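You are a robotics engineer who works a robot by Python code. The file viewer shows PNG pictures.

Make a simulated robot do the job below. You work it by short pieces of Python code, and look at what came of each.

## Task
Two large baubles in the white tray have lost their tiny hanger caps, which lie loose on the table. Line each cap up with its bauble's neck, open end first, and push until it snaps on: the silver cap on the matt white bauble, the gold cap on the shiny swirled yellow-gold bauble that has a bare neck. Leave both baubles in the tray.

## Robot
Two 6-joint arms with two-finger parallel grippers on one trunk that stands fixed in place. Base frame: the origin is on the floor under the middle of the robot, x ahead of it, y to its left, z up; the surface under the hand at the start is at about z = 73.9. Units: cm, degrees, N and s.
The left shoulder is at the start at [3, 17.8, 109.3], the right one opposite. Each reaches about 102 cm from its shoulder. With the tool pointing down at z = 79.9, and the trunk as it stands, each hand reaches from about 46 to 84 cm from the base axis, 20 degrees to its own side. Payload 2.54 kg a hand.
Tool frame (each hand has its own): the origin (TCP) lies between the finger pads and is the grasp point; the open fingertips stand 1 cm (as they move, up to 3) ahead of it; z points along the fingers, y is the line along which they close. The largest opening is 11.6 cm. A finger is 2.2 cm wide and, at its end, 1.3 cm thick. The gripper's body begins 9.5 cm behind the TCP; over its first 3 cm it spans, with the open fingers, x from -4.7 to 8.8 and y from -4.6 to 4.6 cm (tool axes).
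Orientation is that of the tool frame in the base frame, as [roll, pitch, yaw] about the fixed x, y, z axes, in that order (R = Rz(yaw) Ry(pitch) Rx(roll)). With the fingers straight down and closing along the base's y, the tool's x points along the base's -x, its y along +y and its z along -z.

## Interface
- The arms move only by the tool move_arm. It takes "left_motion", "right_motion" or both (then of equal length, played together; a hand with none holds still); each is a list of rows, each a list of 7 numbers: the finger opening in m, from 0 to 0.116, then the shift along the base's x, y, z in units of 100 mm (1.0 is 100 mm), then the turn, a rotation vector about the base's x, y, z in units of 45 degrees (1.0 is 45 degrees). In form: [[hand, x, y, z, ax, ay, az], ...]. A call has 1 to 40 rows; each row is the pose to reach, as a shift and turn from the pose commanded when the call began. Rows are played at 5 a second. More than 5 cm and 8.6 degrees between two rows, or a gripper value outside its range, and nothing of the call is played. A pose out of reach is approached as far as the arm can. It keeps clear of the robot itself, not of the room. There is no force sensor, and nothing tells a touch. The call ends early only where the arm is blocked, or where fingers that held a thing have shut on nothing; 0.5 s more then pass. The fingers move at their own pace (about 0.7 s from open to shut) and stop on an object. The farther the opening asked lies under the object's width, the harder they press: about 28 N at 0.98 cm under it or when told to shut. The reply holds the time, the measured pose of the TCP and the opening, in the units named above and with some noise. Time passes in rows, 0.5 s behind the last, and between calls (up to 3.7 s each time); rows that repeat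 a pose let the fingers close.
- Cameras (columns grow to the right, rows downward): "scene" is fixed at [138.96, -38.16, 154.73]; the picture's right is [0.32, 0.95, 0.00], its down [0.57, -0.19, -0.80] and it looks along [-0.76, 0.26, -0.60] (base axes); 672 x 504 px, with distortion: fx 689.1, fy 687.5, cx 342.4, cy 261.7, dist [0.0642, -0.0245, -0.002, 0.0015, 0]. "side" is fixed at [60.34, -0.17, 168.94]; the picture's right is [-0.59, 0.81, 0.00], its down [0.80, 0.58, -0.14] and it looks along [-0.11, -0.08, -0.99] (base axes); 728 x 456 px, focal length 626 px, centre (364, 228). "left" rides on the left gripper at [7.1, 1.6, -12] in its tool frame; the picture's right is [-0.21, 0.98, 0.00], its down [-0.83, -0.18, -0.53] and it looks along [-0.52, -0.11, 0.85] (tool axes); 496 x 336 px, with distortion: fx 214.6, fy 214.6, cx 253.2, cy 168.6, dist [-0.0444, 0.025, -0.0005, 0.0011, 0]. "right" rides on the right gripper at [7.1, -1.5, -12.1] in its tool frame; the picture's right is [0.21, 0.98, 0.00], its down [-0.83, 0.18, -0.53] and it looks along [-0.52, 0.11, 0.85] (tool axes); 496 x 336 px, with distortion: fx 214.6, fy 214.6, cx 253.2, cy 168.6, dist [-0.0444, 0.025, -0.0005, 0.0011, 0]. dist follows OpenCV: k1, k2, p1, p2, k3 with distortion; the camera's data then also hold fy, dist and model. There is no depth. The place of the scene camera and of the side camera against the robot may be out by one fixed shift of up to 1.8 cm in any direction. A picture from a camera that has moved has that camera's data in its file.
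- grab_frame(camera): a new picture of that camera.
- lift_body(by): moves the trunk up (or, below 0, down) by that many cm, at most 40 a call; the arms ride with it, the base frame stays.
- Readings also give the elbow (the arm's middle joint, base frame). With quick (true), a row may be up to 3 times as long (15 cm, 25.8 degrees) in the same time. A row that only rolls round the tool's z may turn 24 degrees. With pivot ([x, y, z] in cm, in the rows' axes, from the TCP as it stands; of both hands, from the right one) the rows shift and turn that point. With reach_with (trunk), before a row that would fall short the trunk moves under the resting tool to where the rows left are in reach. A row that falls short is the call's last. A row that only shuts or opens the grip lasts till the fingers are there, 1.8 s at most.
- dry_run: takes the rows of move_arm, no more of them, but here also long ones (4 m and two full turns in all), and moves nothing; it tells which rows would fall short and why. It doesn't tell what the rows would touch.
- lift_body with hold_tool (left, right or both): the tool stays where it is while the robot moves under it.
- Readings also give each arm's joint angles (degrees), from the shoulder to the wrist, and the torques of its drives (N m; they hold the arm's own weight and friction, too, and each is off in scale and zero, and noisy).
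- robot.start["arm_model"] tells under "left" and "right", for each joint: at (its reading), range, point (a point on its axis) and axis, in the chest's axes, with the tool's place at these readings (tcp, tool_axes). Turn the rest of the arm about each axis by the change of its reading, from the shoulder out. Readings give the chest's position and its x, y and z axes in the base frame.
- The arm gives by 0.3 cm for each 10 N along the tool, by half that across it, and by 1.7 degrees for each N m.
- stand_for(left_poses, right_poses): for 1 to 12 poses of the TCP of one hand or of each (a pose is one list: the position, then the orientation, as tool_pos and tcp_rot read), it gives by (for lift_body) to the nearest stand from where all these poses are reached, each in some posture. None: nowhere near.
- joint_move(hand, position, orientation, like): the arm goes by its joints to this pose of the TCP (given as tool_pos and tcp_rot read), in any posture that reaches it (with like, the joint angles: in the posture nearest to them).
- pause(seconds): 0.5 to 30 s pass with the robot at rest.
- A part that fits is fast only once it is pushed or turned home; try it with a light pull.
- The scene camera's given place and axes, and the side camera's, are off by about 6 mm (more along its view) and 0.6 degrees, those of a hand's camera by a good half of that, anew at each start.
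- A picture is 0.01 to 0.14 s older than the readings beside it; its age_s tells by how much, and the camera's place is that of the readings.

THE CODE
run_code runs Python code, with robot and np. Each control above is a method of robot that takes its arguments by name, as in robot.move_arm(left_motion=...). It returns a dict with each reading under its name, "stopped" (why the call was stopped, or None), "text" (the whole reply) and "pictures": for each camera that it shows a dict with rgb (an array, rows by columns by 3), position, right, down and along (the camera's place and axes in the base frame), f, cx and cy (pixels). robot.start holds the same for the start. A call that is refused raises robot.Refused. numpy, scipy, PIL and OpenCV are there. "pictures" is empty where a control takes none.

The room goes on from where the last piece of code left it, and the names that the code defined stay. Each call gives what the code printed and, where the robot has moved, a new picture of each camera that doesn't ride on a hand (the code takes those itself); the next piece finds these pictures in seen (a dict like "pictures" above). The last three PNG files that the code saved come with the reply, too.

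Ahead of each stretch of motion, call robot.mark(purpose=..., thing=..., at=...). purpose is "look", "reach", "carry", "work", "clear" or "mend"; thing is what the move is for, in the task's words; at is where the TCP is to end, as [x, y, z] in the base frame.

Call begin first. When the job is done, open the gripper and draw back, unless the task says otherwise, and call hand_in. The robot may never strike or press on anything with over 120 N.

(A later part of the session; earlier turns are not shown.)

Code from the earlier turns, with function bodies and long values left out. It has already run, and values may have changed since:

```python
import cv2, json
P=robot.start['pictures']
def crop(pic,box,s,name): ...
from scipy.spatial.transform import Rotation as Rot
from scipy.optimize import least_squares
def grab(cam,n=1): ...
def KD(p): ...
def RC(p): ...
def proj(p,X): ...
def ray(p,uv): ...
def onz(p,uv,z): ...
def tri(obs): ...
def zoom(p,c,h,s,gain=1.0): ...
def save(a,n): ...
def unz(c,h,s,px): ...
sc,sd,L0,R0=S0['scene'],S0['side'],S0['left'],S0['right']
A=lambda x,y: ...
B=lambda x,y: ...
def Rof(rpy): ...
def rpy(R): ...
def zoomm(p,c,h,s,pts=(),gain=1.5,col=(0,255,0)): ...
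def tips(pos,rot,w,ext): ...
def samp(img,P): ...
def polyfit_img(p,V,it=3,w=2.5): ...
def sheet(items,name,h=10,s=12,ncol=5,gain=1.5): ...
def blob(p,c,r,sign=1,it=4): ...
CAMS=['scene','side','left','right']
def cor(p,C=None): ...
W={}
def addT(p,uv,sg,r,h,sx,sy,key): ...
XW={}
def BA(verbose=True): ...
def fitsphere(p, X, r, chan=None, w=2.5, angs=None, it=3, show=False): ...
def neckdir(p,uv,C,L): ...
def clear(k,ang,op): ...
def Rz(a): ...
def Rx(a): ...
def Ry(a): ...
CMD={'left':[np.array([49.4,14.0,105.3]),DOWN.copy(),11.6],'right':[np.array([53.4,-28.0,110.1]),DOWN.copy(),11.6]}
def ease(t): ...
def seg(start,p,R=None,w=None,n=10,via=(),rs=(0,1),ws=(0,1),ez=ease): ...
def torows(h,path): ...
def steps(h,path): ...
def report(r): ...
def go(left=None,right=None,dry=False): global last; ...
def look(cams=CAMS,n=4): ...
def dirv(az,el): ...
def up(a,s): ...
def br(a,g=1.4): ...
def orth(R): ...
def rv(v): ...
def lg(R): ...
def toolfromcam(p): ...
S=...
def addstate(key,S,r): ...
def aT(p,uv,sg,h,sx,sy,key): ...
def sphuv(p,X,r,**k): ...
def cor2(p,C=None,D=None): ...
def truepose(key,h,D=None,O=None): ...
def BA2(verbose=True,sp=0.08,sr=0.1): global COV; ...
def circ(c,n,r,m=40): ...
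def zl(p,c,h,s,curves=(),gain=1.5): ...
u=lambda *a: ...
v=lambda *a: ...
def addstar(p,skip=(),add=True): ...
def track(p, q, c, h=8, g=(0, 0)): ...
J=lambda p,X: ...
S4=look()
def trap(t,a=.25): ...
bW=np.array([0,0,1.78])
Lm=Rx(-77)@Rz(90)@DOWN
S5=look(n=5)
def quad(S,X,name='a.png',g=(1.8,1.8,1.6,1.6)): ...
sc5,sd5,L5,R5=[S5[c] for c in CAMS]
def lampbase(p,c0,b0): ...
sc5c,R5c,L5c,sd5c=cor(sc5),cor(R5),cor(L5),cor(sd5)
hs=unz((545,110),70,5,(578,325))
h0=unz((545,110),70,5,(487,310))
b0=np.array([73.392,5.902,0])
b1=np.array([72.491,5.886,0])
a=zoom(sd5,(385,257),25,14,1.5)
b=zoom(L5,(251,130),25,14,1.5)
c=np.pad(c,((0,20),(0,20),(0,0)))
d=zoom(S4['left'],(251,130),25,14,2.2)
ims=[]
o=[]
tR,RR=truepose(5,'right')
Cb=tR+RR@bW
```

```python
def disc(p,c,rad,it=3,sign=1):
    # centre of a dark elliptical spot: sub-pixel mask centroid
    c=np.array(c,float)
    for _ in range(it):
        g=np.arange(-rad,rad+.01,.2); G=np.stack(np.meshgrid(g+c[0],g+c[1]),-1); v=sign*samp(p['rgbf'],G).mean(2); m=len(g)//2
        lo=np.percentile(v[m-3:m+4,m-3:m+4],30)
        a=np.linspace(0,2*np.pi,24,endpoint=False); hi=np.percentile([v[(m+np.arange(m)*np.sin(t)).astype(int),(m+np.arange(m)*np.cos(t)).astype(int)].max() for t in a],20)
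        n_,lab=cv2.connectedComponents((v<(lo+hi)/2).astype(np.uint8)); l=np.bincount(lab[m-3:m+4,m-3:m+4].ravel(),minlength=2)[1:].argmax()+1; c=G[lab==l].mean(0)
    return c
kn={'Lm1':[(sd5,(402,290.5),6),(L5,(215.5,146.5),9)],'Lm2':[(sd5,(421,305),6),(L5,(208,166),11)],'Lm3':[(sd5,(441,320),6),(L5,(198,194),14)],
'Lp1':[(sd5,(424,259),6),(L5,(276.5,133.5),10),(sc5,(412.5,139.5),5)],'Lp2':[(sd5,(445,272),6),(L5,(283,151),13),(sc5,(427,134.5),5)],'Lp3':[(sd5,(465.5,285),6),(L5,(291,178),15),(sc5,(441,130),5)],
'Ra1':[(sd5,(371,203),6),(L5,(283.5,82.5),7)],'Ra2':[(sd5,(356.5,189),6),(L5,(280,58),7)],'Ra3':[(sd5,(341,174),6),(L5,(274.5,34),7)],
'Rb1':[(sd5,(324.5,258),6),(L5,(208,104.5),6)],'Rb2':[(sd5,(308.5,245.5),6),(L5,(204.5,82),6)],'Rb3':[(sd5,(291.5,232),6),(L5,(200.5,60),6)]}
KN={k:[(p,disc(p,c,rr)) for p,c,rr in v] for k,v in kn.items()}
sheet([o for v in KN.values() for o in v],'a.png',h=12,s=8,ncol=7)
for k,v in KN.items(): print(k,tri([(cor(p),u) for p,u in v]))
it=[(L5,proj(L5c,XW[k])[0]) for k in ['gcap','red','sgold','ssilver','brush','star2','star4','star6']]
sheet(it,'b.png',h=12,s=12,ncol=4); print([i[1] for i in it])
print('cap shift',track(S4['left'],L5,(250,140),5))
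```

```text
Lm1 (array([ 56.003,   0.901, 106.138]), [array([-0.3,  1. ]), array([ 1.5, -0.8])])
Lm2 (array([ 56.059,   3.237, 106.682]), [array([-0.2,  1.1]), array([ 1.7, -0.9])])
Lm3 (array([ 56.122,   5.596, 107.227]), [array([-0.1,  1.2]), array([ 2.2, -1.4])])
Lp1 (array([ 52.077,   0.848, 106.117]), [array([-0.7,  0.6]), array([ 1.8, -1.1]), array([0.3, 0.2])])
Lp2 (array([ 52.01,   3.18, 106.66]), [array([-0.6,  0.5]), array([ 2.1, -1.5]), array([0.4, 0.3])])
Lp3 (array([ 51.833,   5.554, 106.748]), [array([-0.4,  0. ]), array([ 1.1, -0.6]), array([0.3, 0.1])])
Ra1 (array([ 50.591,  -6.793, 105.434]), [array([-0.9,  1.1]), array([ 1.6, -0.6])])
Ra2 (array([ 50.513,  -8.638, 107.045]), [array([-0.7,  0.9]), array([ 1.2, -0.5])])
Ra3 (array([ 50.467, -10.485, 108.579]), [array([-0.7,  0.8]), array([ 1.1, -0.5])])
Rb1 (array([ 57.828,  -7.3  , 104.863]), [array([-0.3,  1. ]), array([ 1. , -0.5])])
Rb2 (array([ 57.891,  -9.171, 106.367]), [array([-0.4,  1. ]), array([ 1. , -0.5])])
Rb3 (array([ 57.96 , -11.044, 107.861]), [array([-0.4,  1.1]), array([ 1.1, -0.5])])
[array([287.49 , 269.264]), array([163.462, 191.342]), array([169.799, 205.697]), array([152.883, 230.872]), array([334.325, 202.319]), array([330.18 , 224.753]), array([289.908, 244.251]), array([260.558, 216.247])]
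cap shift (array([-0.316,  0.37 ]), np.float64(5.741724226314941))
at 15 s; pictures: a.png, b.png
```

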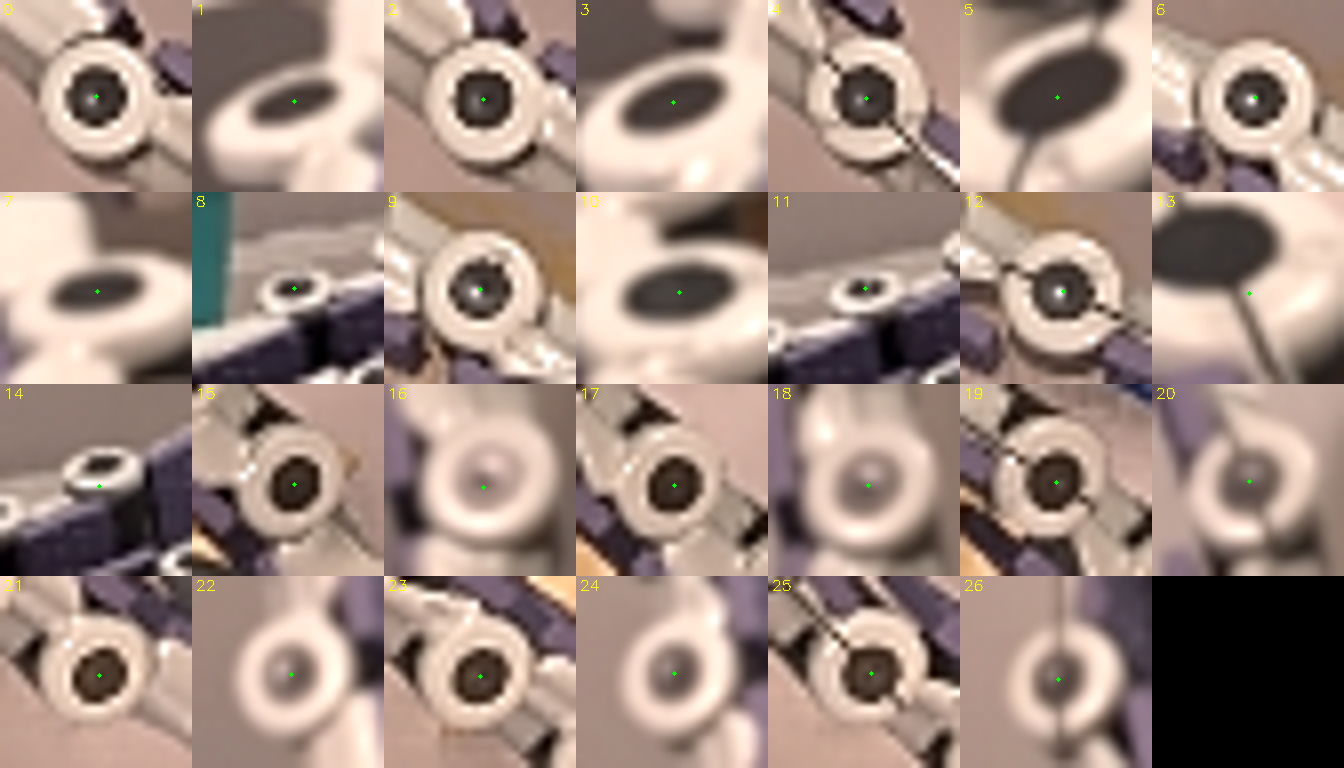

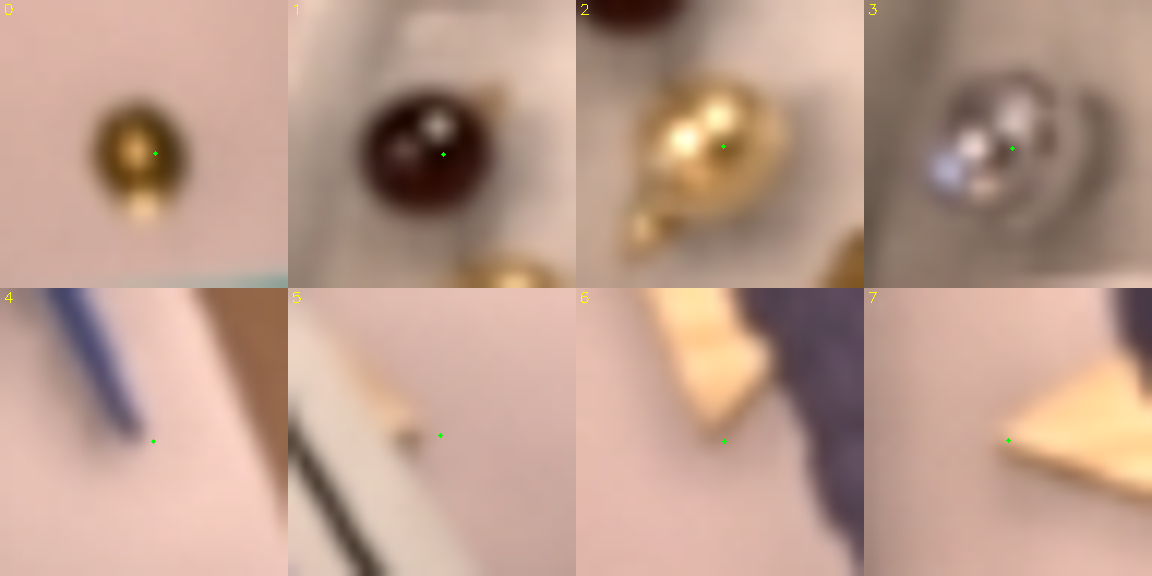

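```python
for k,v in KN.items():
    if k!='Lp3': W['5'+k]=[(p,u,.5 if (k[0]=='R' and p is L5) else .25) for p,u in v]
W['gcap'].append((L5,unz(it[0][1],12,12,(139,153)),.5)); W['red'].append((L5,unz(it[1][1],12,12,(138,153)),.3)); W['star4'].append((L5,unz(it[6][1],12,12,(133,148)),.6)); W['star6'].append((L5,unz(it[7][1],12,12,(130,152)),.6))
W['5ball']=[(p,u[1],s) for p,u,s in zip([sd5,sc5,L5,R5],o,[.15,.3,.3,.2])]
zs=lambda *a:unz((385,257),25,14,a); zL=lambda *a:unz((251,130),25,14,a); zc=lambda *a:unz((393,161),20,17,a)
W['5neck']=[(sd5,zs(226,246),.25),(L5,zL(338,258),.3),(sc5,zc(264,348),.4)]
import io,contextlib
def quiet(f,*a,**k):
    b=io.StringIO()
    with contextlib.redirect_stdout(b): f(*a,**k)
    return b.getvalue()
txt=quiet(BA2); print('\n'.join(l for l in txt.split('\n') if 'rms' in l or l.startswith(('5','(','{','gc','gold'))))
Cb,Nk=XW['5ball'],XW['5neck']; nn=Nk-Cb; print(np.linalg.norm(nn),nn/np.linalg.norm(nn)); nn/=np.linalg.norm(nn)
tL,RL=truepose(5,'left'); tR,RR=truepose(5,'right')
for k in KN:
    if k!='Lp3': print(k,(RL.T@(XW['5'+k]-tL)) if k[0]=='L' else RR.T@(XW['5'+k]-tR))
print('neck in L',RL.T@(Nk-tL),RL.T@nn,'ball in R',RR.T@(Cb-tR),RR.T@nn)
Xc,e=tri([(cor2(sd5),zs(478,436)),(cor2(L5),zL(340,492))]); print('cap top',RL.T@(Xc-tL),e)
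def capcurves(t,R,c,zt=2.6,zr=3.1,r=.76,ax=None):
    a=R[:,2] if ax is None else ax; o=t+R@np.r_[c,zt]
    return [circ(o,a,r-.03),circ(o+a*(zr-zt),a,r),circ(o-a*.42,R[:,0],.33)]
def neckcurves(C,n,L=2.92,r=.62): return [circ(C+L*n,n,r),circ(C+2.42*n,n,r)]
def over(S,cv,cs,name='a.png'):
    ims=[]
    for c,cen,h,s in cs:
        pc=cor2(S[c]); ims.append(np.vstack([zl(pc,cen,h,s,[],1.7),zl(pc,cen,h,s,[proj(pc,x) for x in cv],1.7)]))
    save(np.hstack(ims),name)
cl=RL.T@(Xc-tL)
over(S5,capcurves(tL,RL,cl[:2],cl[2],cl[2]+.5)+neckcurves(Cb,nn),[('side',(385,257),22,12),('left',(251,130),22,12),('scene',(395,161),12,22)])
```

```text
scene 0 rms 0.12 []
side 0 rms 0.15 []
left 0 rms 0.30 [('tip', [-0.9, 0.4]), ('tip', [-1.1, 0.1])]
right 0 rms 0.19 [('tip', [0.0, 0.8])]
left 1 rms 0.30 [('tip', [-1.0, 0.4])]
left 2 rms 0.24 []
left 5 rms 0.14 []
scene 1 rms 0.30 []
right 1 rms 0.12 []
right 2 rms 0.10 []
side 5 rms 0.06 []
scene 5 rms 0.14 []
right 5 rms 0.02 []
scene 2 rms 0.28 []
{'scene': array([-0.596,  0.198,  1.684, -0.027,  0.421, -0.154]), 'side': array([-0.091, -0.494,  0.542,  0.04 ,  0.167, -0.035]), 'left': array([ 0.108,  0.406,  0.2  ,  0.148, -0.265,  0.072]), 'right': array([-0.207, -0.059, -0.145,  0.576,  0.007,  0.009])} {'left': array([ 0.055, -0.017,  0.037]), 'right': array([-0.021,  0.072, -0.02 ])} {'open': np.float64(0.9326908056841697), 'w3': np.float64(2.887776175344394), 'w6': np.float64(2.6113408556996456)} [0.065 0.07  0.087]
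(0, 'left') [-0.031 -0.08  -0.027 -0.006  0.003  0.077] [ 49.473  14.088 105.315] [49.41, 14.01, 105.32]
(0, 'right') [ 0.101  0.013  0.013  0.042 -0.05  -0.052] [ 53.348 -27.979 110.135] [53.41, -27.97, 110.1]
(1, 'left') [-0.152 -0.008  0.016 -0.014  0.016 -0.095] [49.917  4.955 80.487] [49.89, 5.0, 80.43]
(1, 'right') [ 0.057  0.106 -0.046 -0.001  0.035  0.048] [ 72.112 -20.215  84.803] [72.06, -20.19, 84.73]
(2, 'left') [ 0.049 -0.075 -0.04   0.05   0.015 -0.074] [49.973  5.092 76.913] [49.96, 5.07, 76.85]
(2, 'right') [ 0.062  0.035 -0.016 -0.015  0.027 -0.005] [ 72.417 -20.293  78.499] [72.51, -20.34, 78.53]
(3, 'left') [ 0.024 -0.049 -0.048  0.047 -0.014 -0.048] [49.966  5.089 76.848] [49.99, 5.04, 76.8]
(3, 'right') [ 0.031 -0.003  0.001  0.067  0.009  0.086] [ 72.379 -20.297  78.669] [72.41, -20.3, 78.67]
(4, 'left') [-0.072  0.01  -0.023 -0.015  0.023  0.006] [50.102  5.05  76.833] [50.03, 5.06, 76.81]
(4, 'right') [0.02  0.011 0.097 0.054 0.043 0.023] [ 72.38  -20.341  78.593] [72.4, -20.33, 78.69]
(5, 'left') [-0.185 -0.008  0.011  0.079 -0.041 -0.039] [ 53.97    1.268 104.971] [53.99, 1.3, 105.0]
(5, 'right') [ 0.02  -0.064 -0.003 -0.064 -0.019  0.013] [ 53.934  -7.863 104.345] [53.92, -7.92, 104.38]
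gcap [54.061 -2.013 74.14 ] [0.049 0.049 0.102]
gold [ 73.269 -13.3    76.805] [0.053 0.048 0.105]
5Lm1 [ 55.909   0.869 106.131] [0.042 0.054 0.057]
5Lm2 [ 55.969   3.201 106.669] [0.043 0.054 0.058]
5Lm3 [ 56.047   5.559 107.197] [0.045 0.055 0.061]
5Lp1 [ 51.993   0.864 106.12 ] [0.041 0.052 0.054]
5Lp2 [ 51.926   3.196 106.661] [0.042 0.053 0.055]
5Ra1 [ 50.474  -6.793 105.438] [0.047 0.056 0.075]
5Ra2 [ 50.414  -8.639 107.046] [0.048 0.058 0.073]
5Ra3 [ 50.371 -10.489 108.573] [0.049 0.06  0.073]
5Rb1 [ 57.739  -7.334 104.841] [0.045 0.056 0.076]
5Rb2 [ 57.8    -9.206 106.346] [0.047 0.058 0.075]
5Rb3 [ 57.867 -11.08  107.839] [0.049 0.061 0.074]
5ball [ 53.962  -6.483 103.301] [0.038 0.047 0.053]
5neck [ 53.909  -3.713 104.253] [0.042 0.051 0.059]
2.9292944752169476 [-0.018  0.945  0.325]
Lm1 [ 1.222 -1.938  0.126]
Lm2 [ 1.215 -2.    -2.266]
Lm3 [ 1.192 -2.081 -4.683]
Lp1 [1.21  1.979 0.13 ]
Lp2 [ 1.205  2.042 -2.265]
Ra1 [-1.089  3.619  0.15 ]
Ra2 [-1.173  3.693 -2.296]
Ra3 [-1.193  3.742 -4.695]
Rb1 [-1.175 -3.69   0.095]
Rb2 [-1.178 -3.748 -2.307]
Rb3 [-1.171 -3.814 -4.703]
neck in L [0.437 0.067 5.014] [ 0.101  0.017 -0.995] ball in R [-0.057 -0.023  1.73 ] [-0.838  0.12   0.532]
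cap top [-0.047  0.002  2.754] [array([-0.1,  0.1]), array([ 0.2, -0.1])]
at 15 s; pictures: a.png
```

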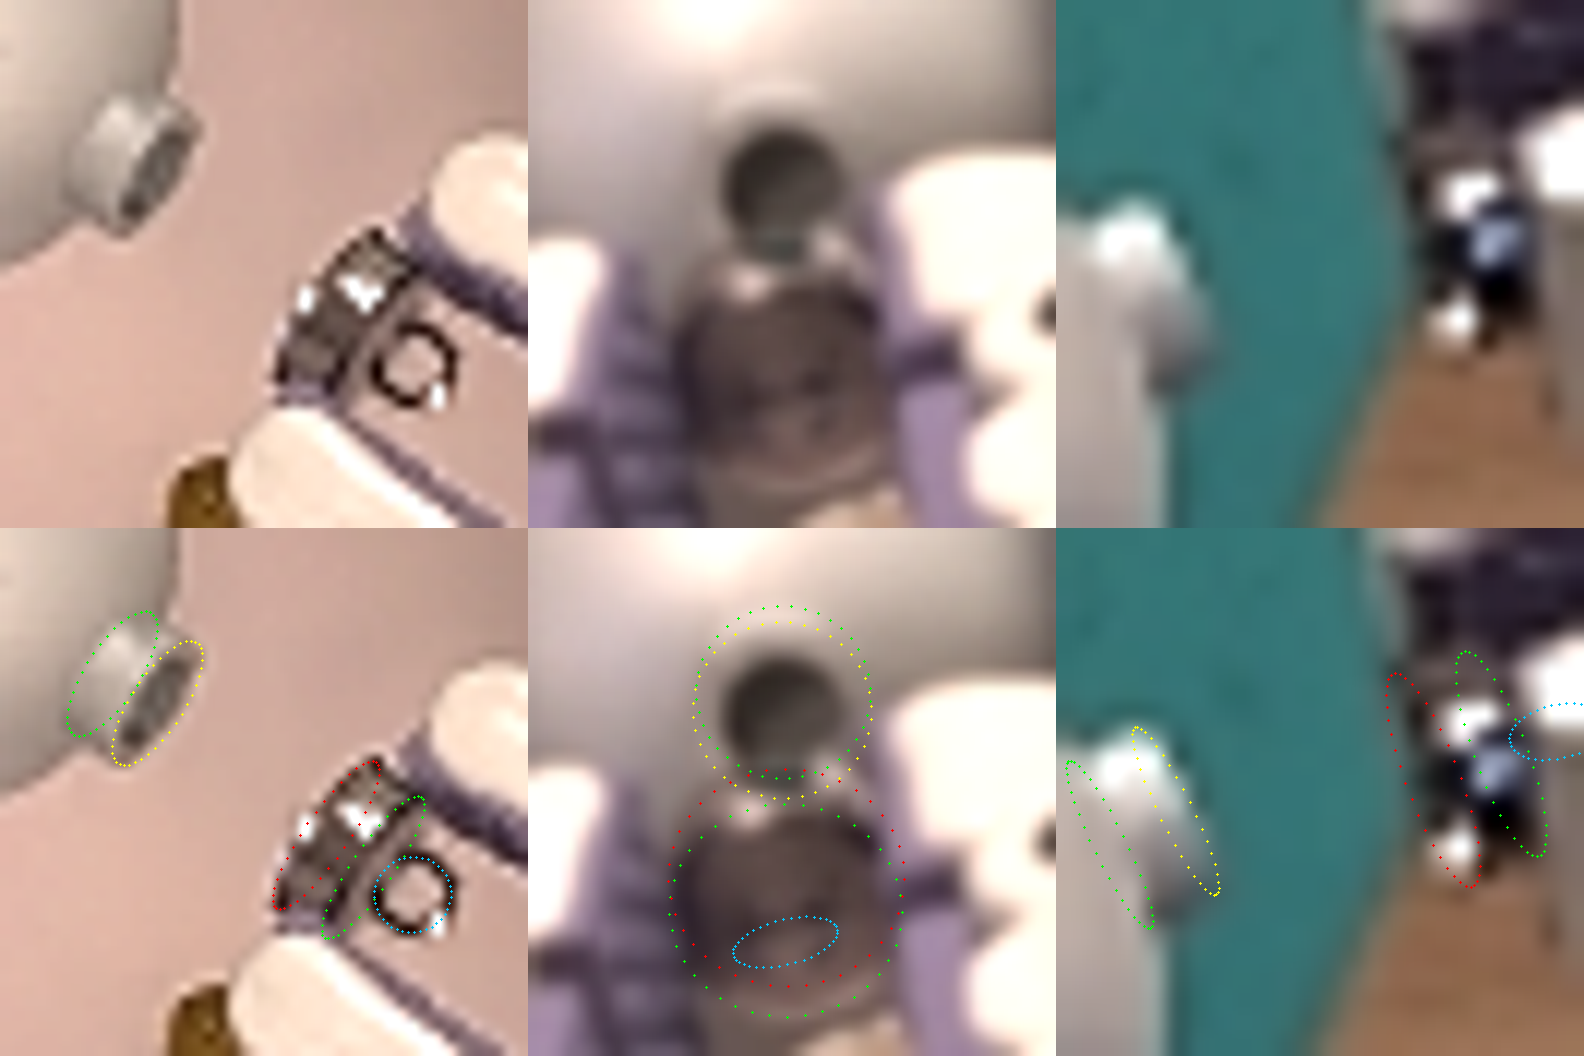

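```python
def align(a,b):
    v=np.cross(a,b); s=np.linalg.norm(v); return np.eye(3) if s<1e-9 else Rot.from_rotvec(v/s*np.arctan2(s,a@b)).as_matrix()
rimL=np.array([-0.047,0.0,3.254])
dR=align(RL[:,2],-nn); tdes=Nk+0.3*nn-dR@RL@rimL
tgt=CMD['left'][0]+tdes-tL; Rt=dR@CMD['left'][1]; print(tgt,tdes-tL,lg(dR),'wrist',tgt-24.5*Rt[:,2])
robot.mark(purpose='carry',thing='silver cap to the neck of the matt white bauble',at=[round(float(v),1) for v in tgt])
r=go(seg(CMD['left'],tgt,Rt,None,6,via=[tgt+0.7*nn],rs=(0,.8)))
```

```text
[ 53.876  -0.536 105.237] [-0.124 -1.636  0.483] [ 5.802 -0.212  0.936] wrist [ 53.466  22.653 113.133]
stopped None t 16.3 chest [0.25, -0.04, 109.13]
left pos [53.8, -0.41, 105.39] err [-0.076  0.126  0.153] roterr [ 0.1  -0.13  0.11] w 1.53 
    j [5.8, 33.4, 0.0, 140.6, 71.1, 94.5, 87.9] tq [0.76, -18.99, 1.29, -7.87, 1.35, 0.16, 0.2]
right pos [53.94, -7.93, 104.38] err [-0.06  -0.047  0.26 ] roterr [0.03 0.02 0.07] w 4.94 
    j [10.2, 27.1, 0.0, 129.3, 50.6, 97.9, -89.6] tq [-0.19, -15.48, 0.82, -12.75, 1.06, 0.16, 0.15]
at 16 s; pictures: scene, side
```

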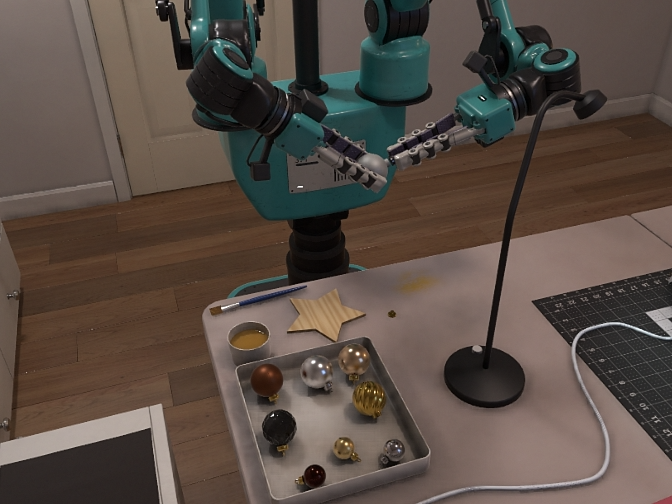

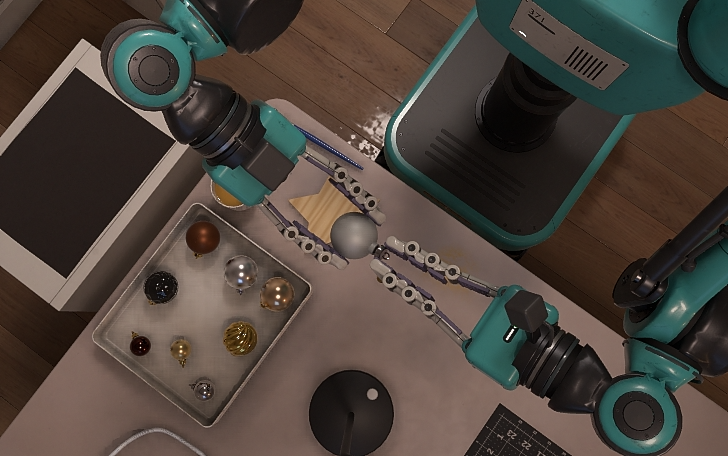

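```python
KT={k:((RL.T@(XW['5'+k]-tL)) if k[0]=='L' else RR.T@(XW['5'+k]-tR)) for k in KN if k!='Lp3'}
pc=cor2(L5); CAML=(RC(pc)@RL, RL.T@(pc['position']-tL))   # calibrated left camera in the left tool frame
pc=cor2(R5); CAMR=(RC(pc)@RR, RR.T@(pc['position']-tR))
def handcam(p,t,R,CM):
    q=dict(p); q['position']=t+R@CM[1]; q['right'],q['down'],q['along']=CM[0]@R.T; return q
def measure(S,r,ballR=None,extraR=(),show='k.png',ballangs=None,rb=2.49):
    P0={h:(np.array(r[h+'_tool_pos']),Rof(r[h+'_tcp_rot'])) for h in('left','right')}
    cs={'side':cor(S['side']),'scene':cor(S['scene']),'left':handcam(S['left'],*P0['left'],CAML)}; O=[]
    for k,x in KT.items():
        h='left' if k[0]=='L' else 'right'; X=P0[h][0]+P0[h][1]@x
        for c,rad,sg in [('side',6,.15),('scene',5,.3),('left',6.5,.4)]:
            if (c=='left' and h=='left') or (c=='scene' and h=='right'): continue
            u0=proj(cs[c],X)[0]
            try: u=disc(S[c],u0,rad)
            except Exception: continue
            if np.linalg.norm(u-u0)<3: O.append((k,c,h,x,u,sg))
    if ballR is not None:
        X=P0['right'][0]+P0['right'][1]@ballR
        for c,angs,sg in ballangs or [('side',np.r_[60:370:4],.1),('scene',np.r_[215:315:3,352:372:3],.3),('left',np.r_[140:345:4],.25)]:
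            d,al,E,m=fitsphere(cs[c],X,rb,angs=angs,w=3); O.append(('ball',c,'right',ballR,proj(cs[c],cs[c]['position']+d)[0],sg))
    O+=list(extraR)
    def un(x): return {h:(P0[h][0]+x[6*i:6*i+3],rv(x[6*i+3:6*i+6])@P0[h][1]) for i,h in enumerate(('left','right'))}
    def f(x,rep=False):
        P=un(x); cs['left']=handcam(S['left'],*P['left'],CAML); e=[(proj(cs[c],P[h][0]+P[h][1]@X)[0]-u) for k,c,h,X,u,sg in O]
        if rep: print(len(O),'rms %.2f'%np.sqrt(np.mean(np.square(e))),[(o[0],o[1],v.round(1).tolist()) for o,v in zip(O,e) if np.abs(v).max()>.5])
        return np.concatenate([v/o[5] for v,o in zip(e,O)]+[x/np.tile([.07]*3+[.1]*3,2)])
    s=least_squares(f,np.zeros(12),loss='soft_l1',f_scale=1.5); f(s.x,True); print('corr',s.x)
    if show: sheet([(S[o[1]],o[4]) for o in O],show,h=12,s=6,ncol=9)
    return un(s.x),cs
def over2(cs,cv,spec,name='a.png',g=1.7):
    save(np.hstack([np.vstack([zl(cs[c],cen,h,s,[],g),zl(cs[c],cen,h,s,[proj(cs[c],x) for x in cv],g)]) for c,cen,h,s in spec]),name)
ballR=RR.T@(Cb-tR); nR=RR.T@nn; LN=2.93
def status(n=4):
    global S,P,cs,Cb_,nn_,Nk_
    S=look(n=n); P,cs=measure(S,last,ballR,show=None)
    Cb_=P['right'][0]+P['right'][1]@ballR; nn_=P['right'][1]@nR; Nk_=Cb_+LN*nn_; t,R=P['left']
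    print('ball',Cb_,'left',t,'neck-rim in L',R.T@(Nk_-t)-rimL,'axis',R.T@nn_)
    over2(cs,capcurves(t,R,rimL[:2],rimL[2]-.5,rimL[2])+neckcurves(Cb_,nn_,LN),[('side',proj(cs['side'],Nk_)[0],22,12),('left',(251,135),22,12),('scene',proj(cs['scene'],Nk_)[0],12,22)])
    return S,P,cs
H6=status()
```

```text
25 rms 0.27 [('Ra1', 'left', [0.8, 0.8]), ('Ra2', 'left', [0.4, -1.3])]
corr [ 0.05   0.1   -0.042 -0.034  0.008 -0.001  0.022  0.046 -0.045  0.054
 -0.001  0.01 ]
ball [ 53.99   -6.504 103.29 ] left [ 53.85   -0.31  105.348] neck-rim in L [ 0.108 -0.016  0.345] axis [ 0.002 -0.001 -1.   ]
at 16 s; pictures: a.png
```

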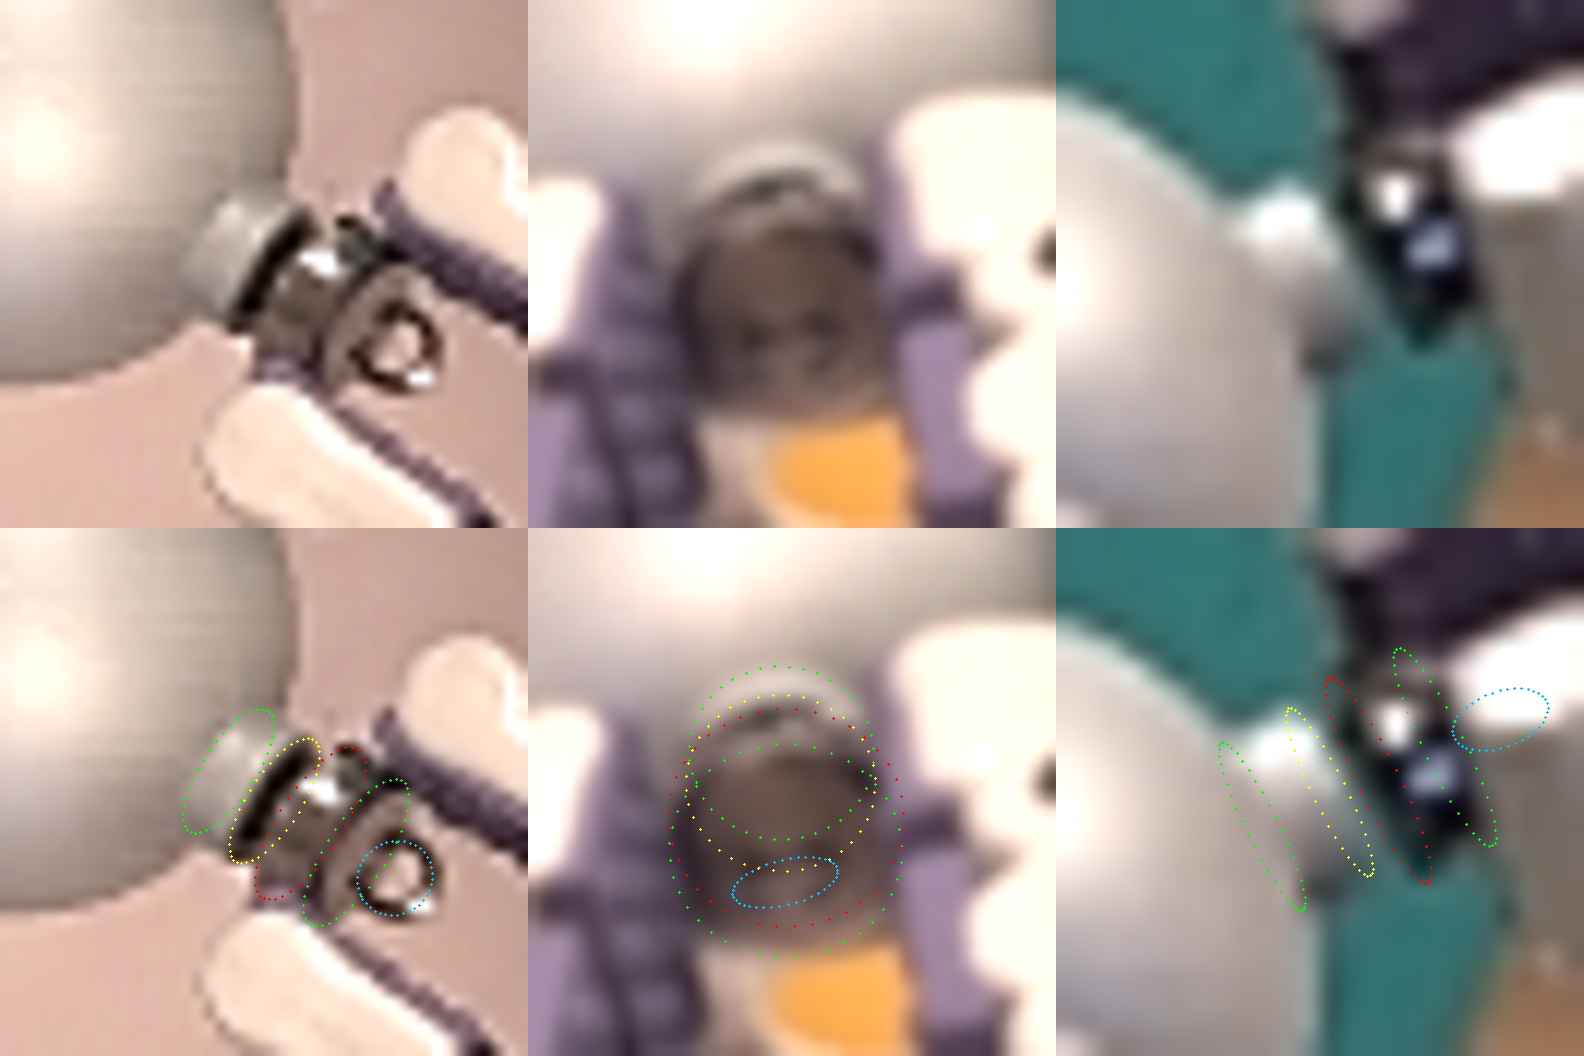

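```python
Rl=P['left'][1]; p0=CMD['left'][0]; lat=Rl@[0.085,-0.015,0]; ax=Rl[:,2]
path=[[p0+lat*a+ax*b,CMD['left'][1],CMD['left'][2]] for a,b in [(.8,.06),(1,.18),(1,.32),(1,.46),(1,.6),(1,.75)]]
robot.mark(purpose='work',thing='push the silver cap onto the neck of the matt white bauble',at=[round(float(v),1) for v in path[-1][0]])
r=go(path)
```

```text
stopped None t 17.7 chest [0.26, -0.04, 109.13]
left pos [53.87, -0.75, 105.24] err [-0.035  0.523  0.165] roterr [ 0.1  -0.13  0.11] w 1.53 
    j [5.1, 33.6, 0.0, 140.7, 71.1, 93.8, 88.1] tq [-0.24, -19.33, 1.41, -7.41, 1.48, 0.18, 0.33]
right pos [53.82, -7.95, 104.41] err [-0.18  -0.067  0.29 ] roterr [-0.08 -0.02 -0.01] w 4.94 
    j [10.2, 27.1, 0.0, 129.3, 50.5, 97.9, -89.6] tq [-1.08, -15.57, 0.73, -13.34, 1.38, 0.32, 0.11]
at 18 s; pictures: scene, side
```

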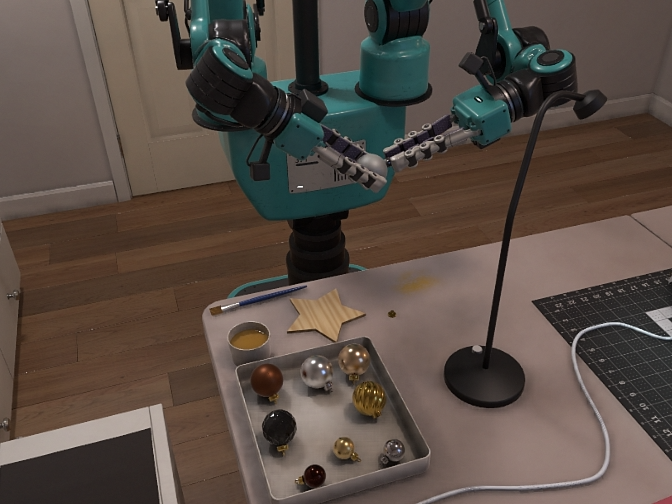

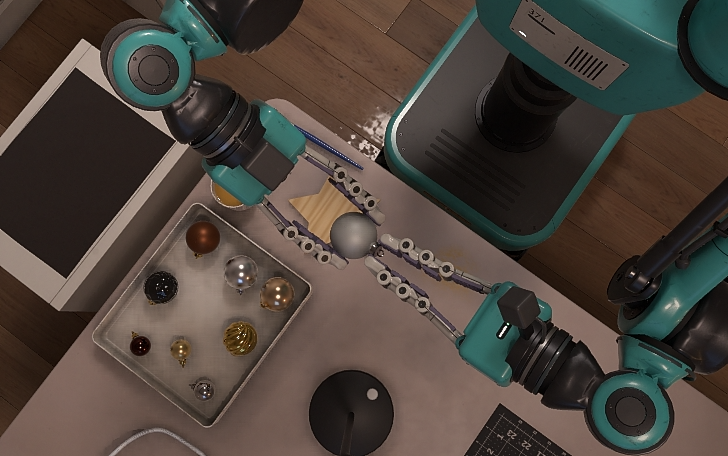

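```python
H7=status()
```

```text
24 rms 0.18 [('Ra1', 'left', [0.7, 0.4])]
corr [ 0.082 -0.194  0.007 -0.007 -0.073 -0.011  0.156  0.028 -0.048  0.01
  0.055  0.084]
ball [ 54.003  -6.545 103.314] left [ 53.952  -0.944 105.247] neck-rim in L [ 0.028  0.061 -0.258] axis [-0.001 -0.001 -1.   ]
at 18 s; pictures: a.png
```

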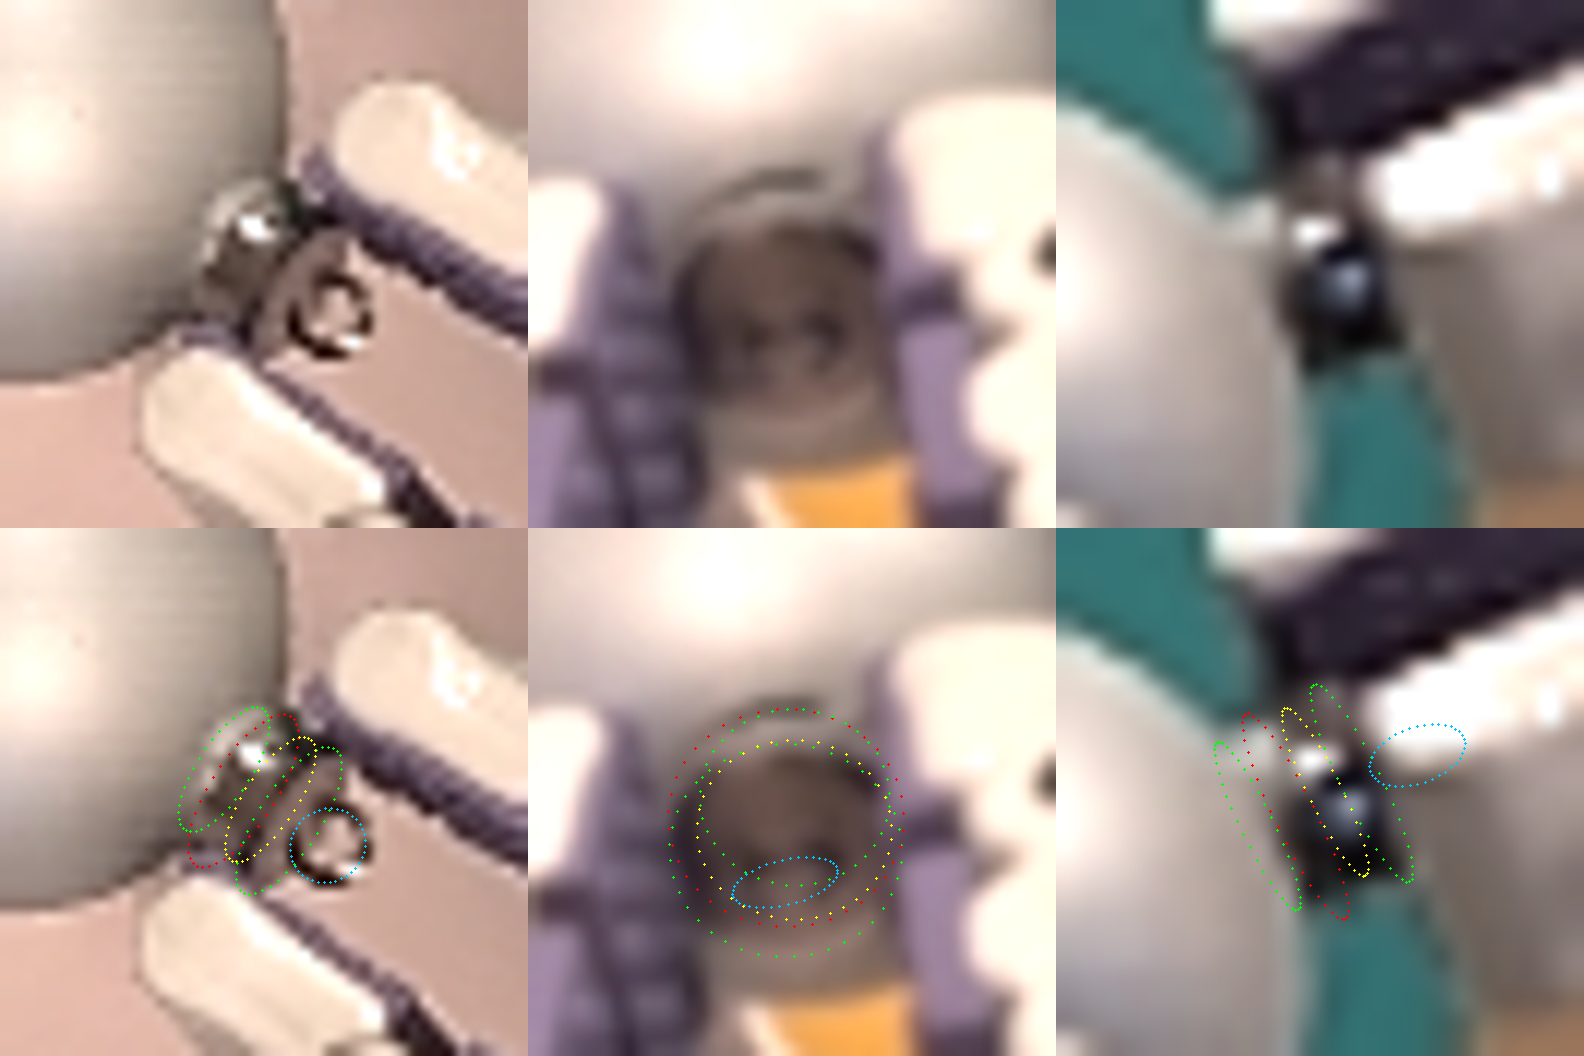

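```python
def push(d,n=4,lat=(0,0),w=None,what='push the silver cap home on the matt white bauble'):
    Rl=CMD['left'][1]; tgt=CMD['left'][0]+Rl@np.r_[lat,d]
    robot.mark(purpose='work',thing=what,at=[round(float(v),1) for v in tgt])
    return go(seg(CMD['left'],tgt,None,w,n,ez=lambda t:t))
r=push(0.55,4,lat=(0.0,0.03))
```

```text
stopped None t 18.9 chest [0.26, -0.04, 109.13]
left pos [53.78, -1.26, 105.19] err [-0.104  0.534  0.292] roterr [ 0.1  -0.16  0.31] w 1.53 
    j [4.7, 33.5, 0.0, 140.8, 71.0, 93.2, 88.3] tq [-3.68, -18.03, 1.33, -6.84, 1.6, 0.53, 0.29]
right pos [53.89, -8.17, 104.41] err [-0.11  -0.287  0.29 ] roterr [-0.38  0.04 -0.1 ] w 4.94 
    j [10.4, 27.0, 0.0, 129.1, 50.2, 98.0, -89.8] tq [-7.73, -15.45, 0.8, -13.76, 2.9, 0.25, 0.19]
at 19 s; pictures: scene, side
```

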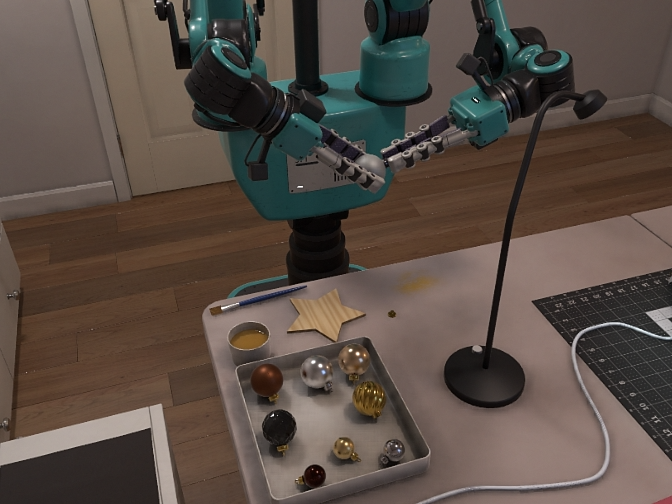

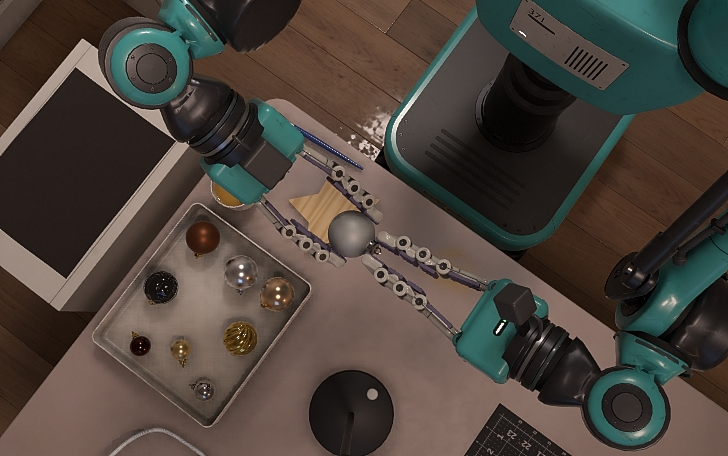

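```python
H8=status(); print('cap in hand',track(H7[0]['left'],H8[0]['left'],(250,140),5))
```

```text
25 rms 0.28 [('Ra1', 'left', [0.6, 0.7]), ('Ra2', 'left', [0.8, -1.3])]
corr [ 0.135 -0.066 -0.013 -0.031 -0.029 -0.053  0.083 -0.016 -0.074  0.017
  0.032  0.091]
ball [ 54.002  -6.814 103.28 ] left [ 53.915  -1.326 105.177] neck-rim in L [ 0.01   0.025 -0.376] axis [-0.006 -0.005 -1.   ]
cap in hand (array([-0.054,  0.051]), np.float64(0.7674267122760965))
at 19 s; pictures: a.png
```

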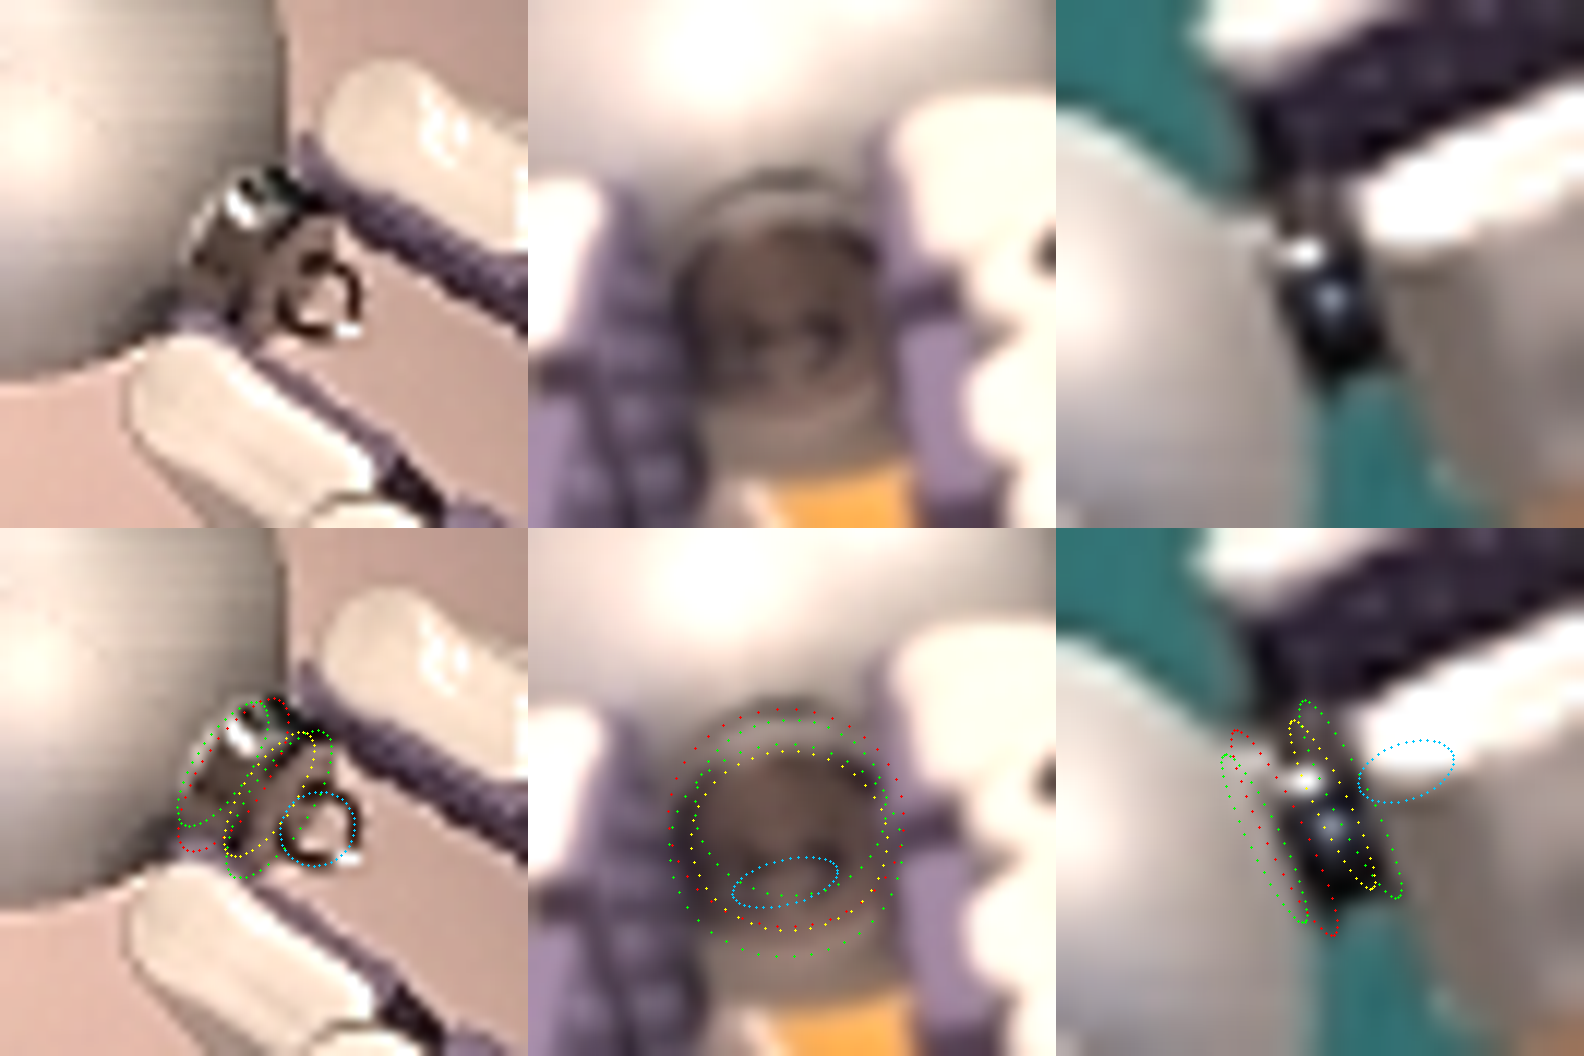

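```python
r=push(0.33,3)
```

```text
stopped None t 19.7 chest [0.26, -0.04, 109.13]
left pos [53.85, -1.37, 104.98] err [-0.04   0.737  0.188] roterr [ 0.1  -0.16  0.31] w 1.53 
    j [4.6, 33.6, 0.0, 141.1, 71.1, 93.1, 88.4] tq [-5.15, -17.72, 1.07, -5.92, 1.37, 0.31, 0.29]
right pos [53.95, -8.4, 104.28] err [-0.05  -0.517  0.16 ] roterr [-0.57  0.07  0.1 ] w 4.94 
    j [10.5, 27.0, 0.0, 129.1, 50.0, 97.9, -89.8] tq [-9.24, -16.73, 0.87, -13.96, 3.55, 0.32, 0.26]
at 20 s; pictures: scene, side
```

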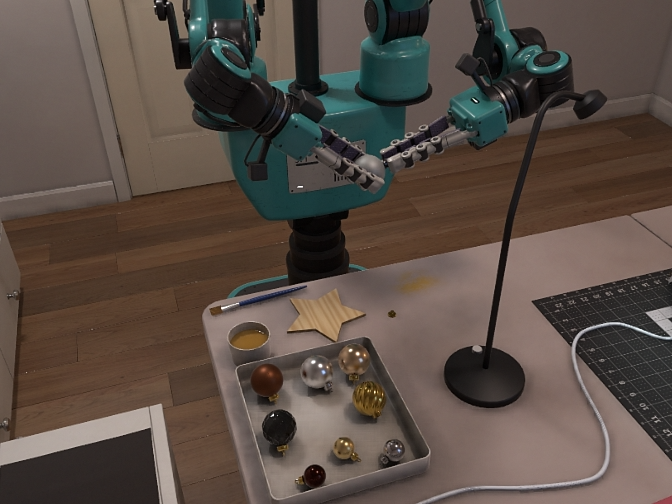

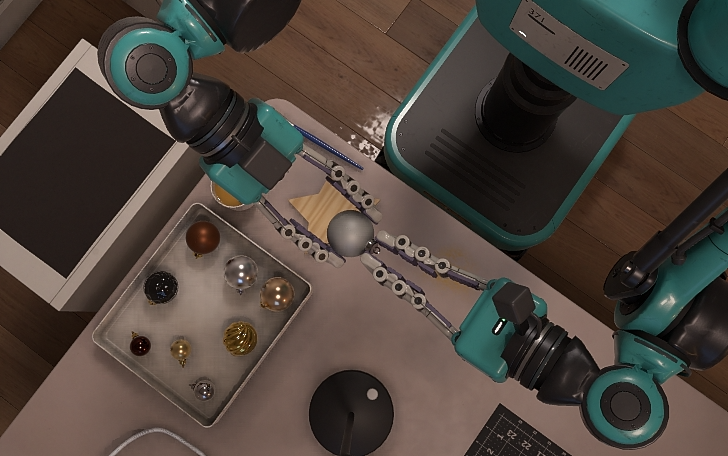

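```python
H9=status(); print('cap in hand',track(H7[0]['left'],H9[0]['left'],(250,140),5))
for a,b in [(H6,H7),(H7,H8),(H8,H9)]:
    print([track(a[0]['left'],b[0]['left'],c,5,g=(0,2 if a is H6 else 0)) for c in [(207,106),(284,84)]], sphuv(b[0]['right'],Cb_,2.48,angs=np.r_[50:170:4,225:345:4])[:2])
```

```text
24 rms 0.19 [('Ra1', 'left', [0.6, 0.3])]
corr [ 0.058 -0.073  0.124 -0.014 -0.089 -0.032  0.047  0.125  0.016 -0.03
  0.066 -0.031]
ball [ 54.023  -6.908 103.234] left [ 53.908  -1.443 105.104] neck-rim in L [ 0.016  0.001 -0.407] axis [-0.01  -0.005 -1.   ]
cap in hand (array([-0.11 ,  0.035]), np.float64(1.685245879212271))
[(array([-0.028,  2.736]), np.float64(5.162317957220633)), (array([2.07, 2.42]), np.float64(2.7031208956045707))] (array([255.528, 151.965]), np.float64(0.15795359732835415))
[(array([-0.433,  0.311]), np.float64(2.2053004515937578)), (array([-0.01 ,  0.399]), np.float64(2.5777333474137465))] (array([255.535, 151.946]), np.float64(0.15809836938917154))
[(array([-0.445,  0.239]), np.float64(2.545495374160835)), (array([-0.257,  0.189]), np.float64(2.037160860077585))] (array([255.554, 151.697]), np.float64(0.1586137503449622))
at 20 s; pictures: a.png
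```

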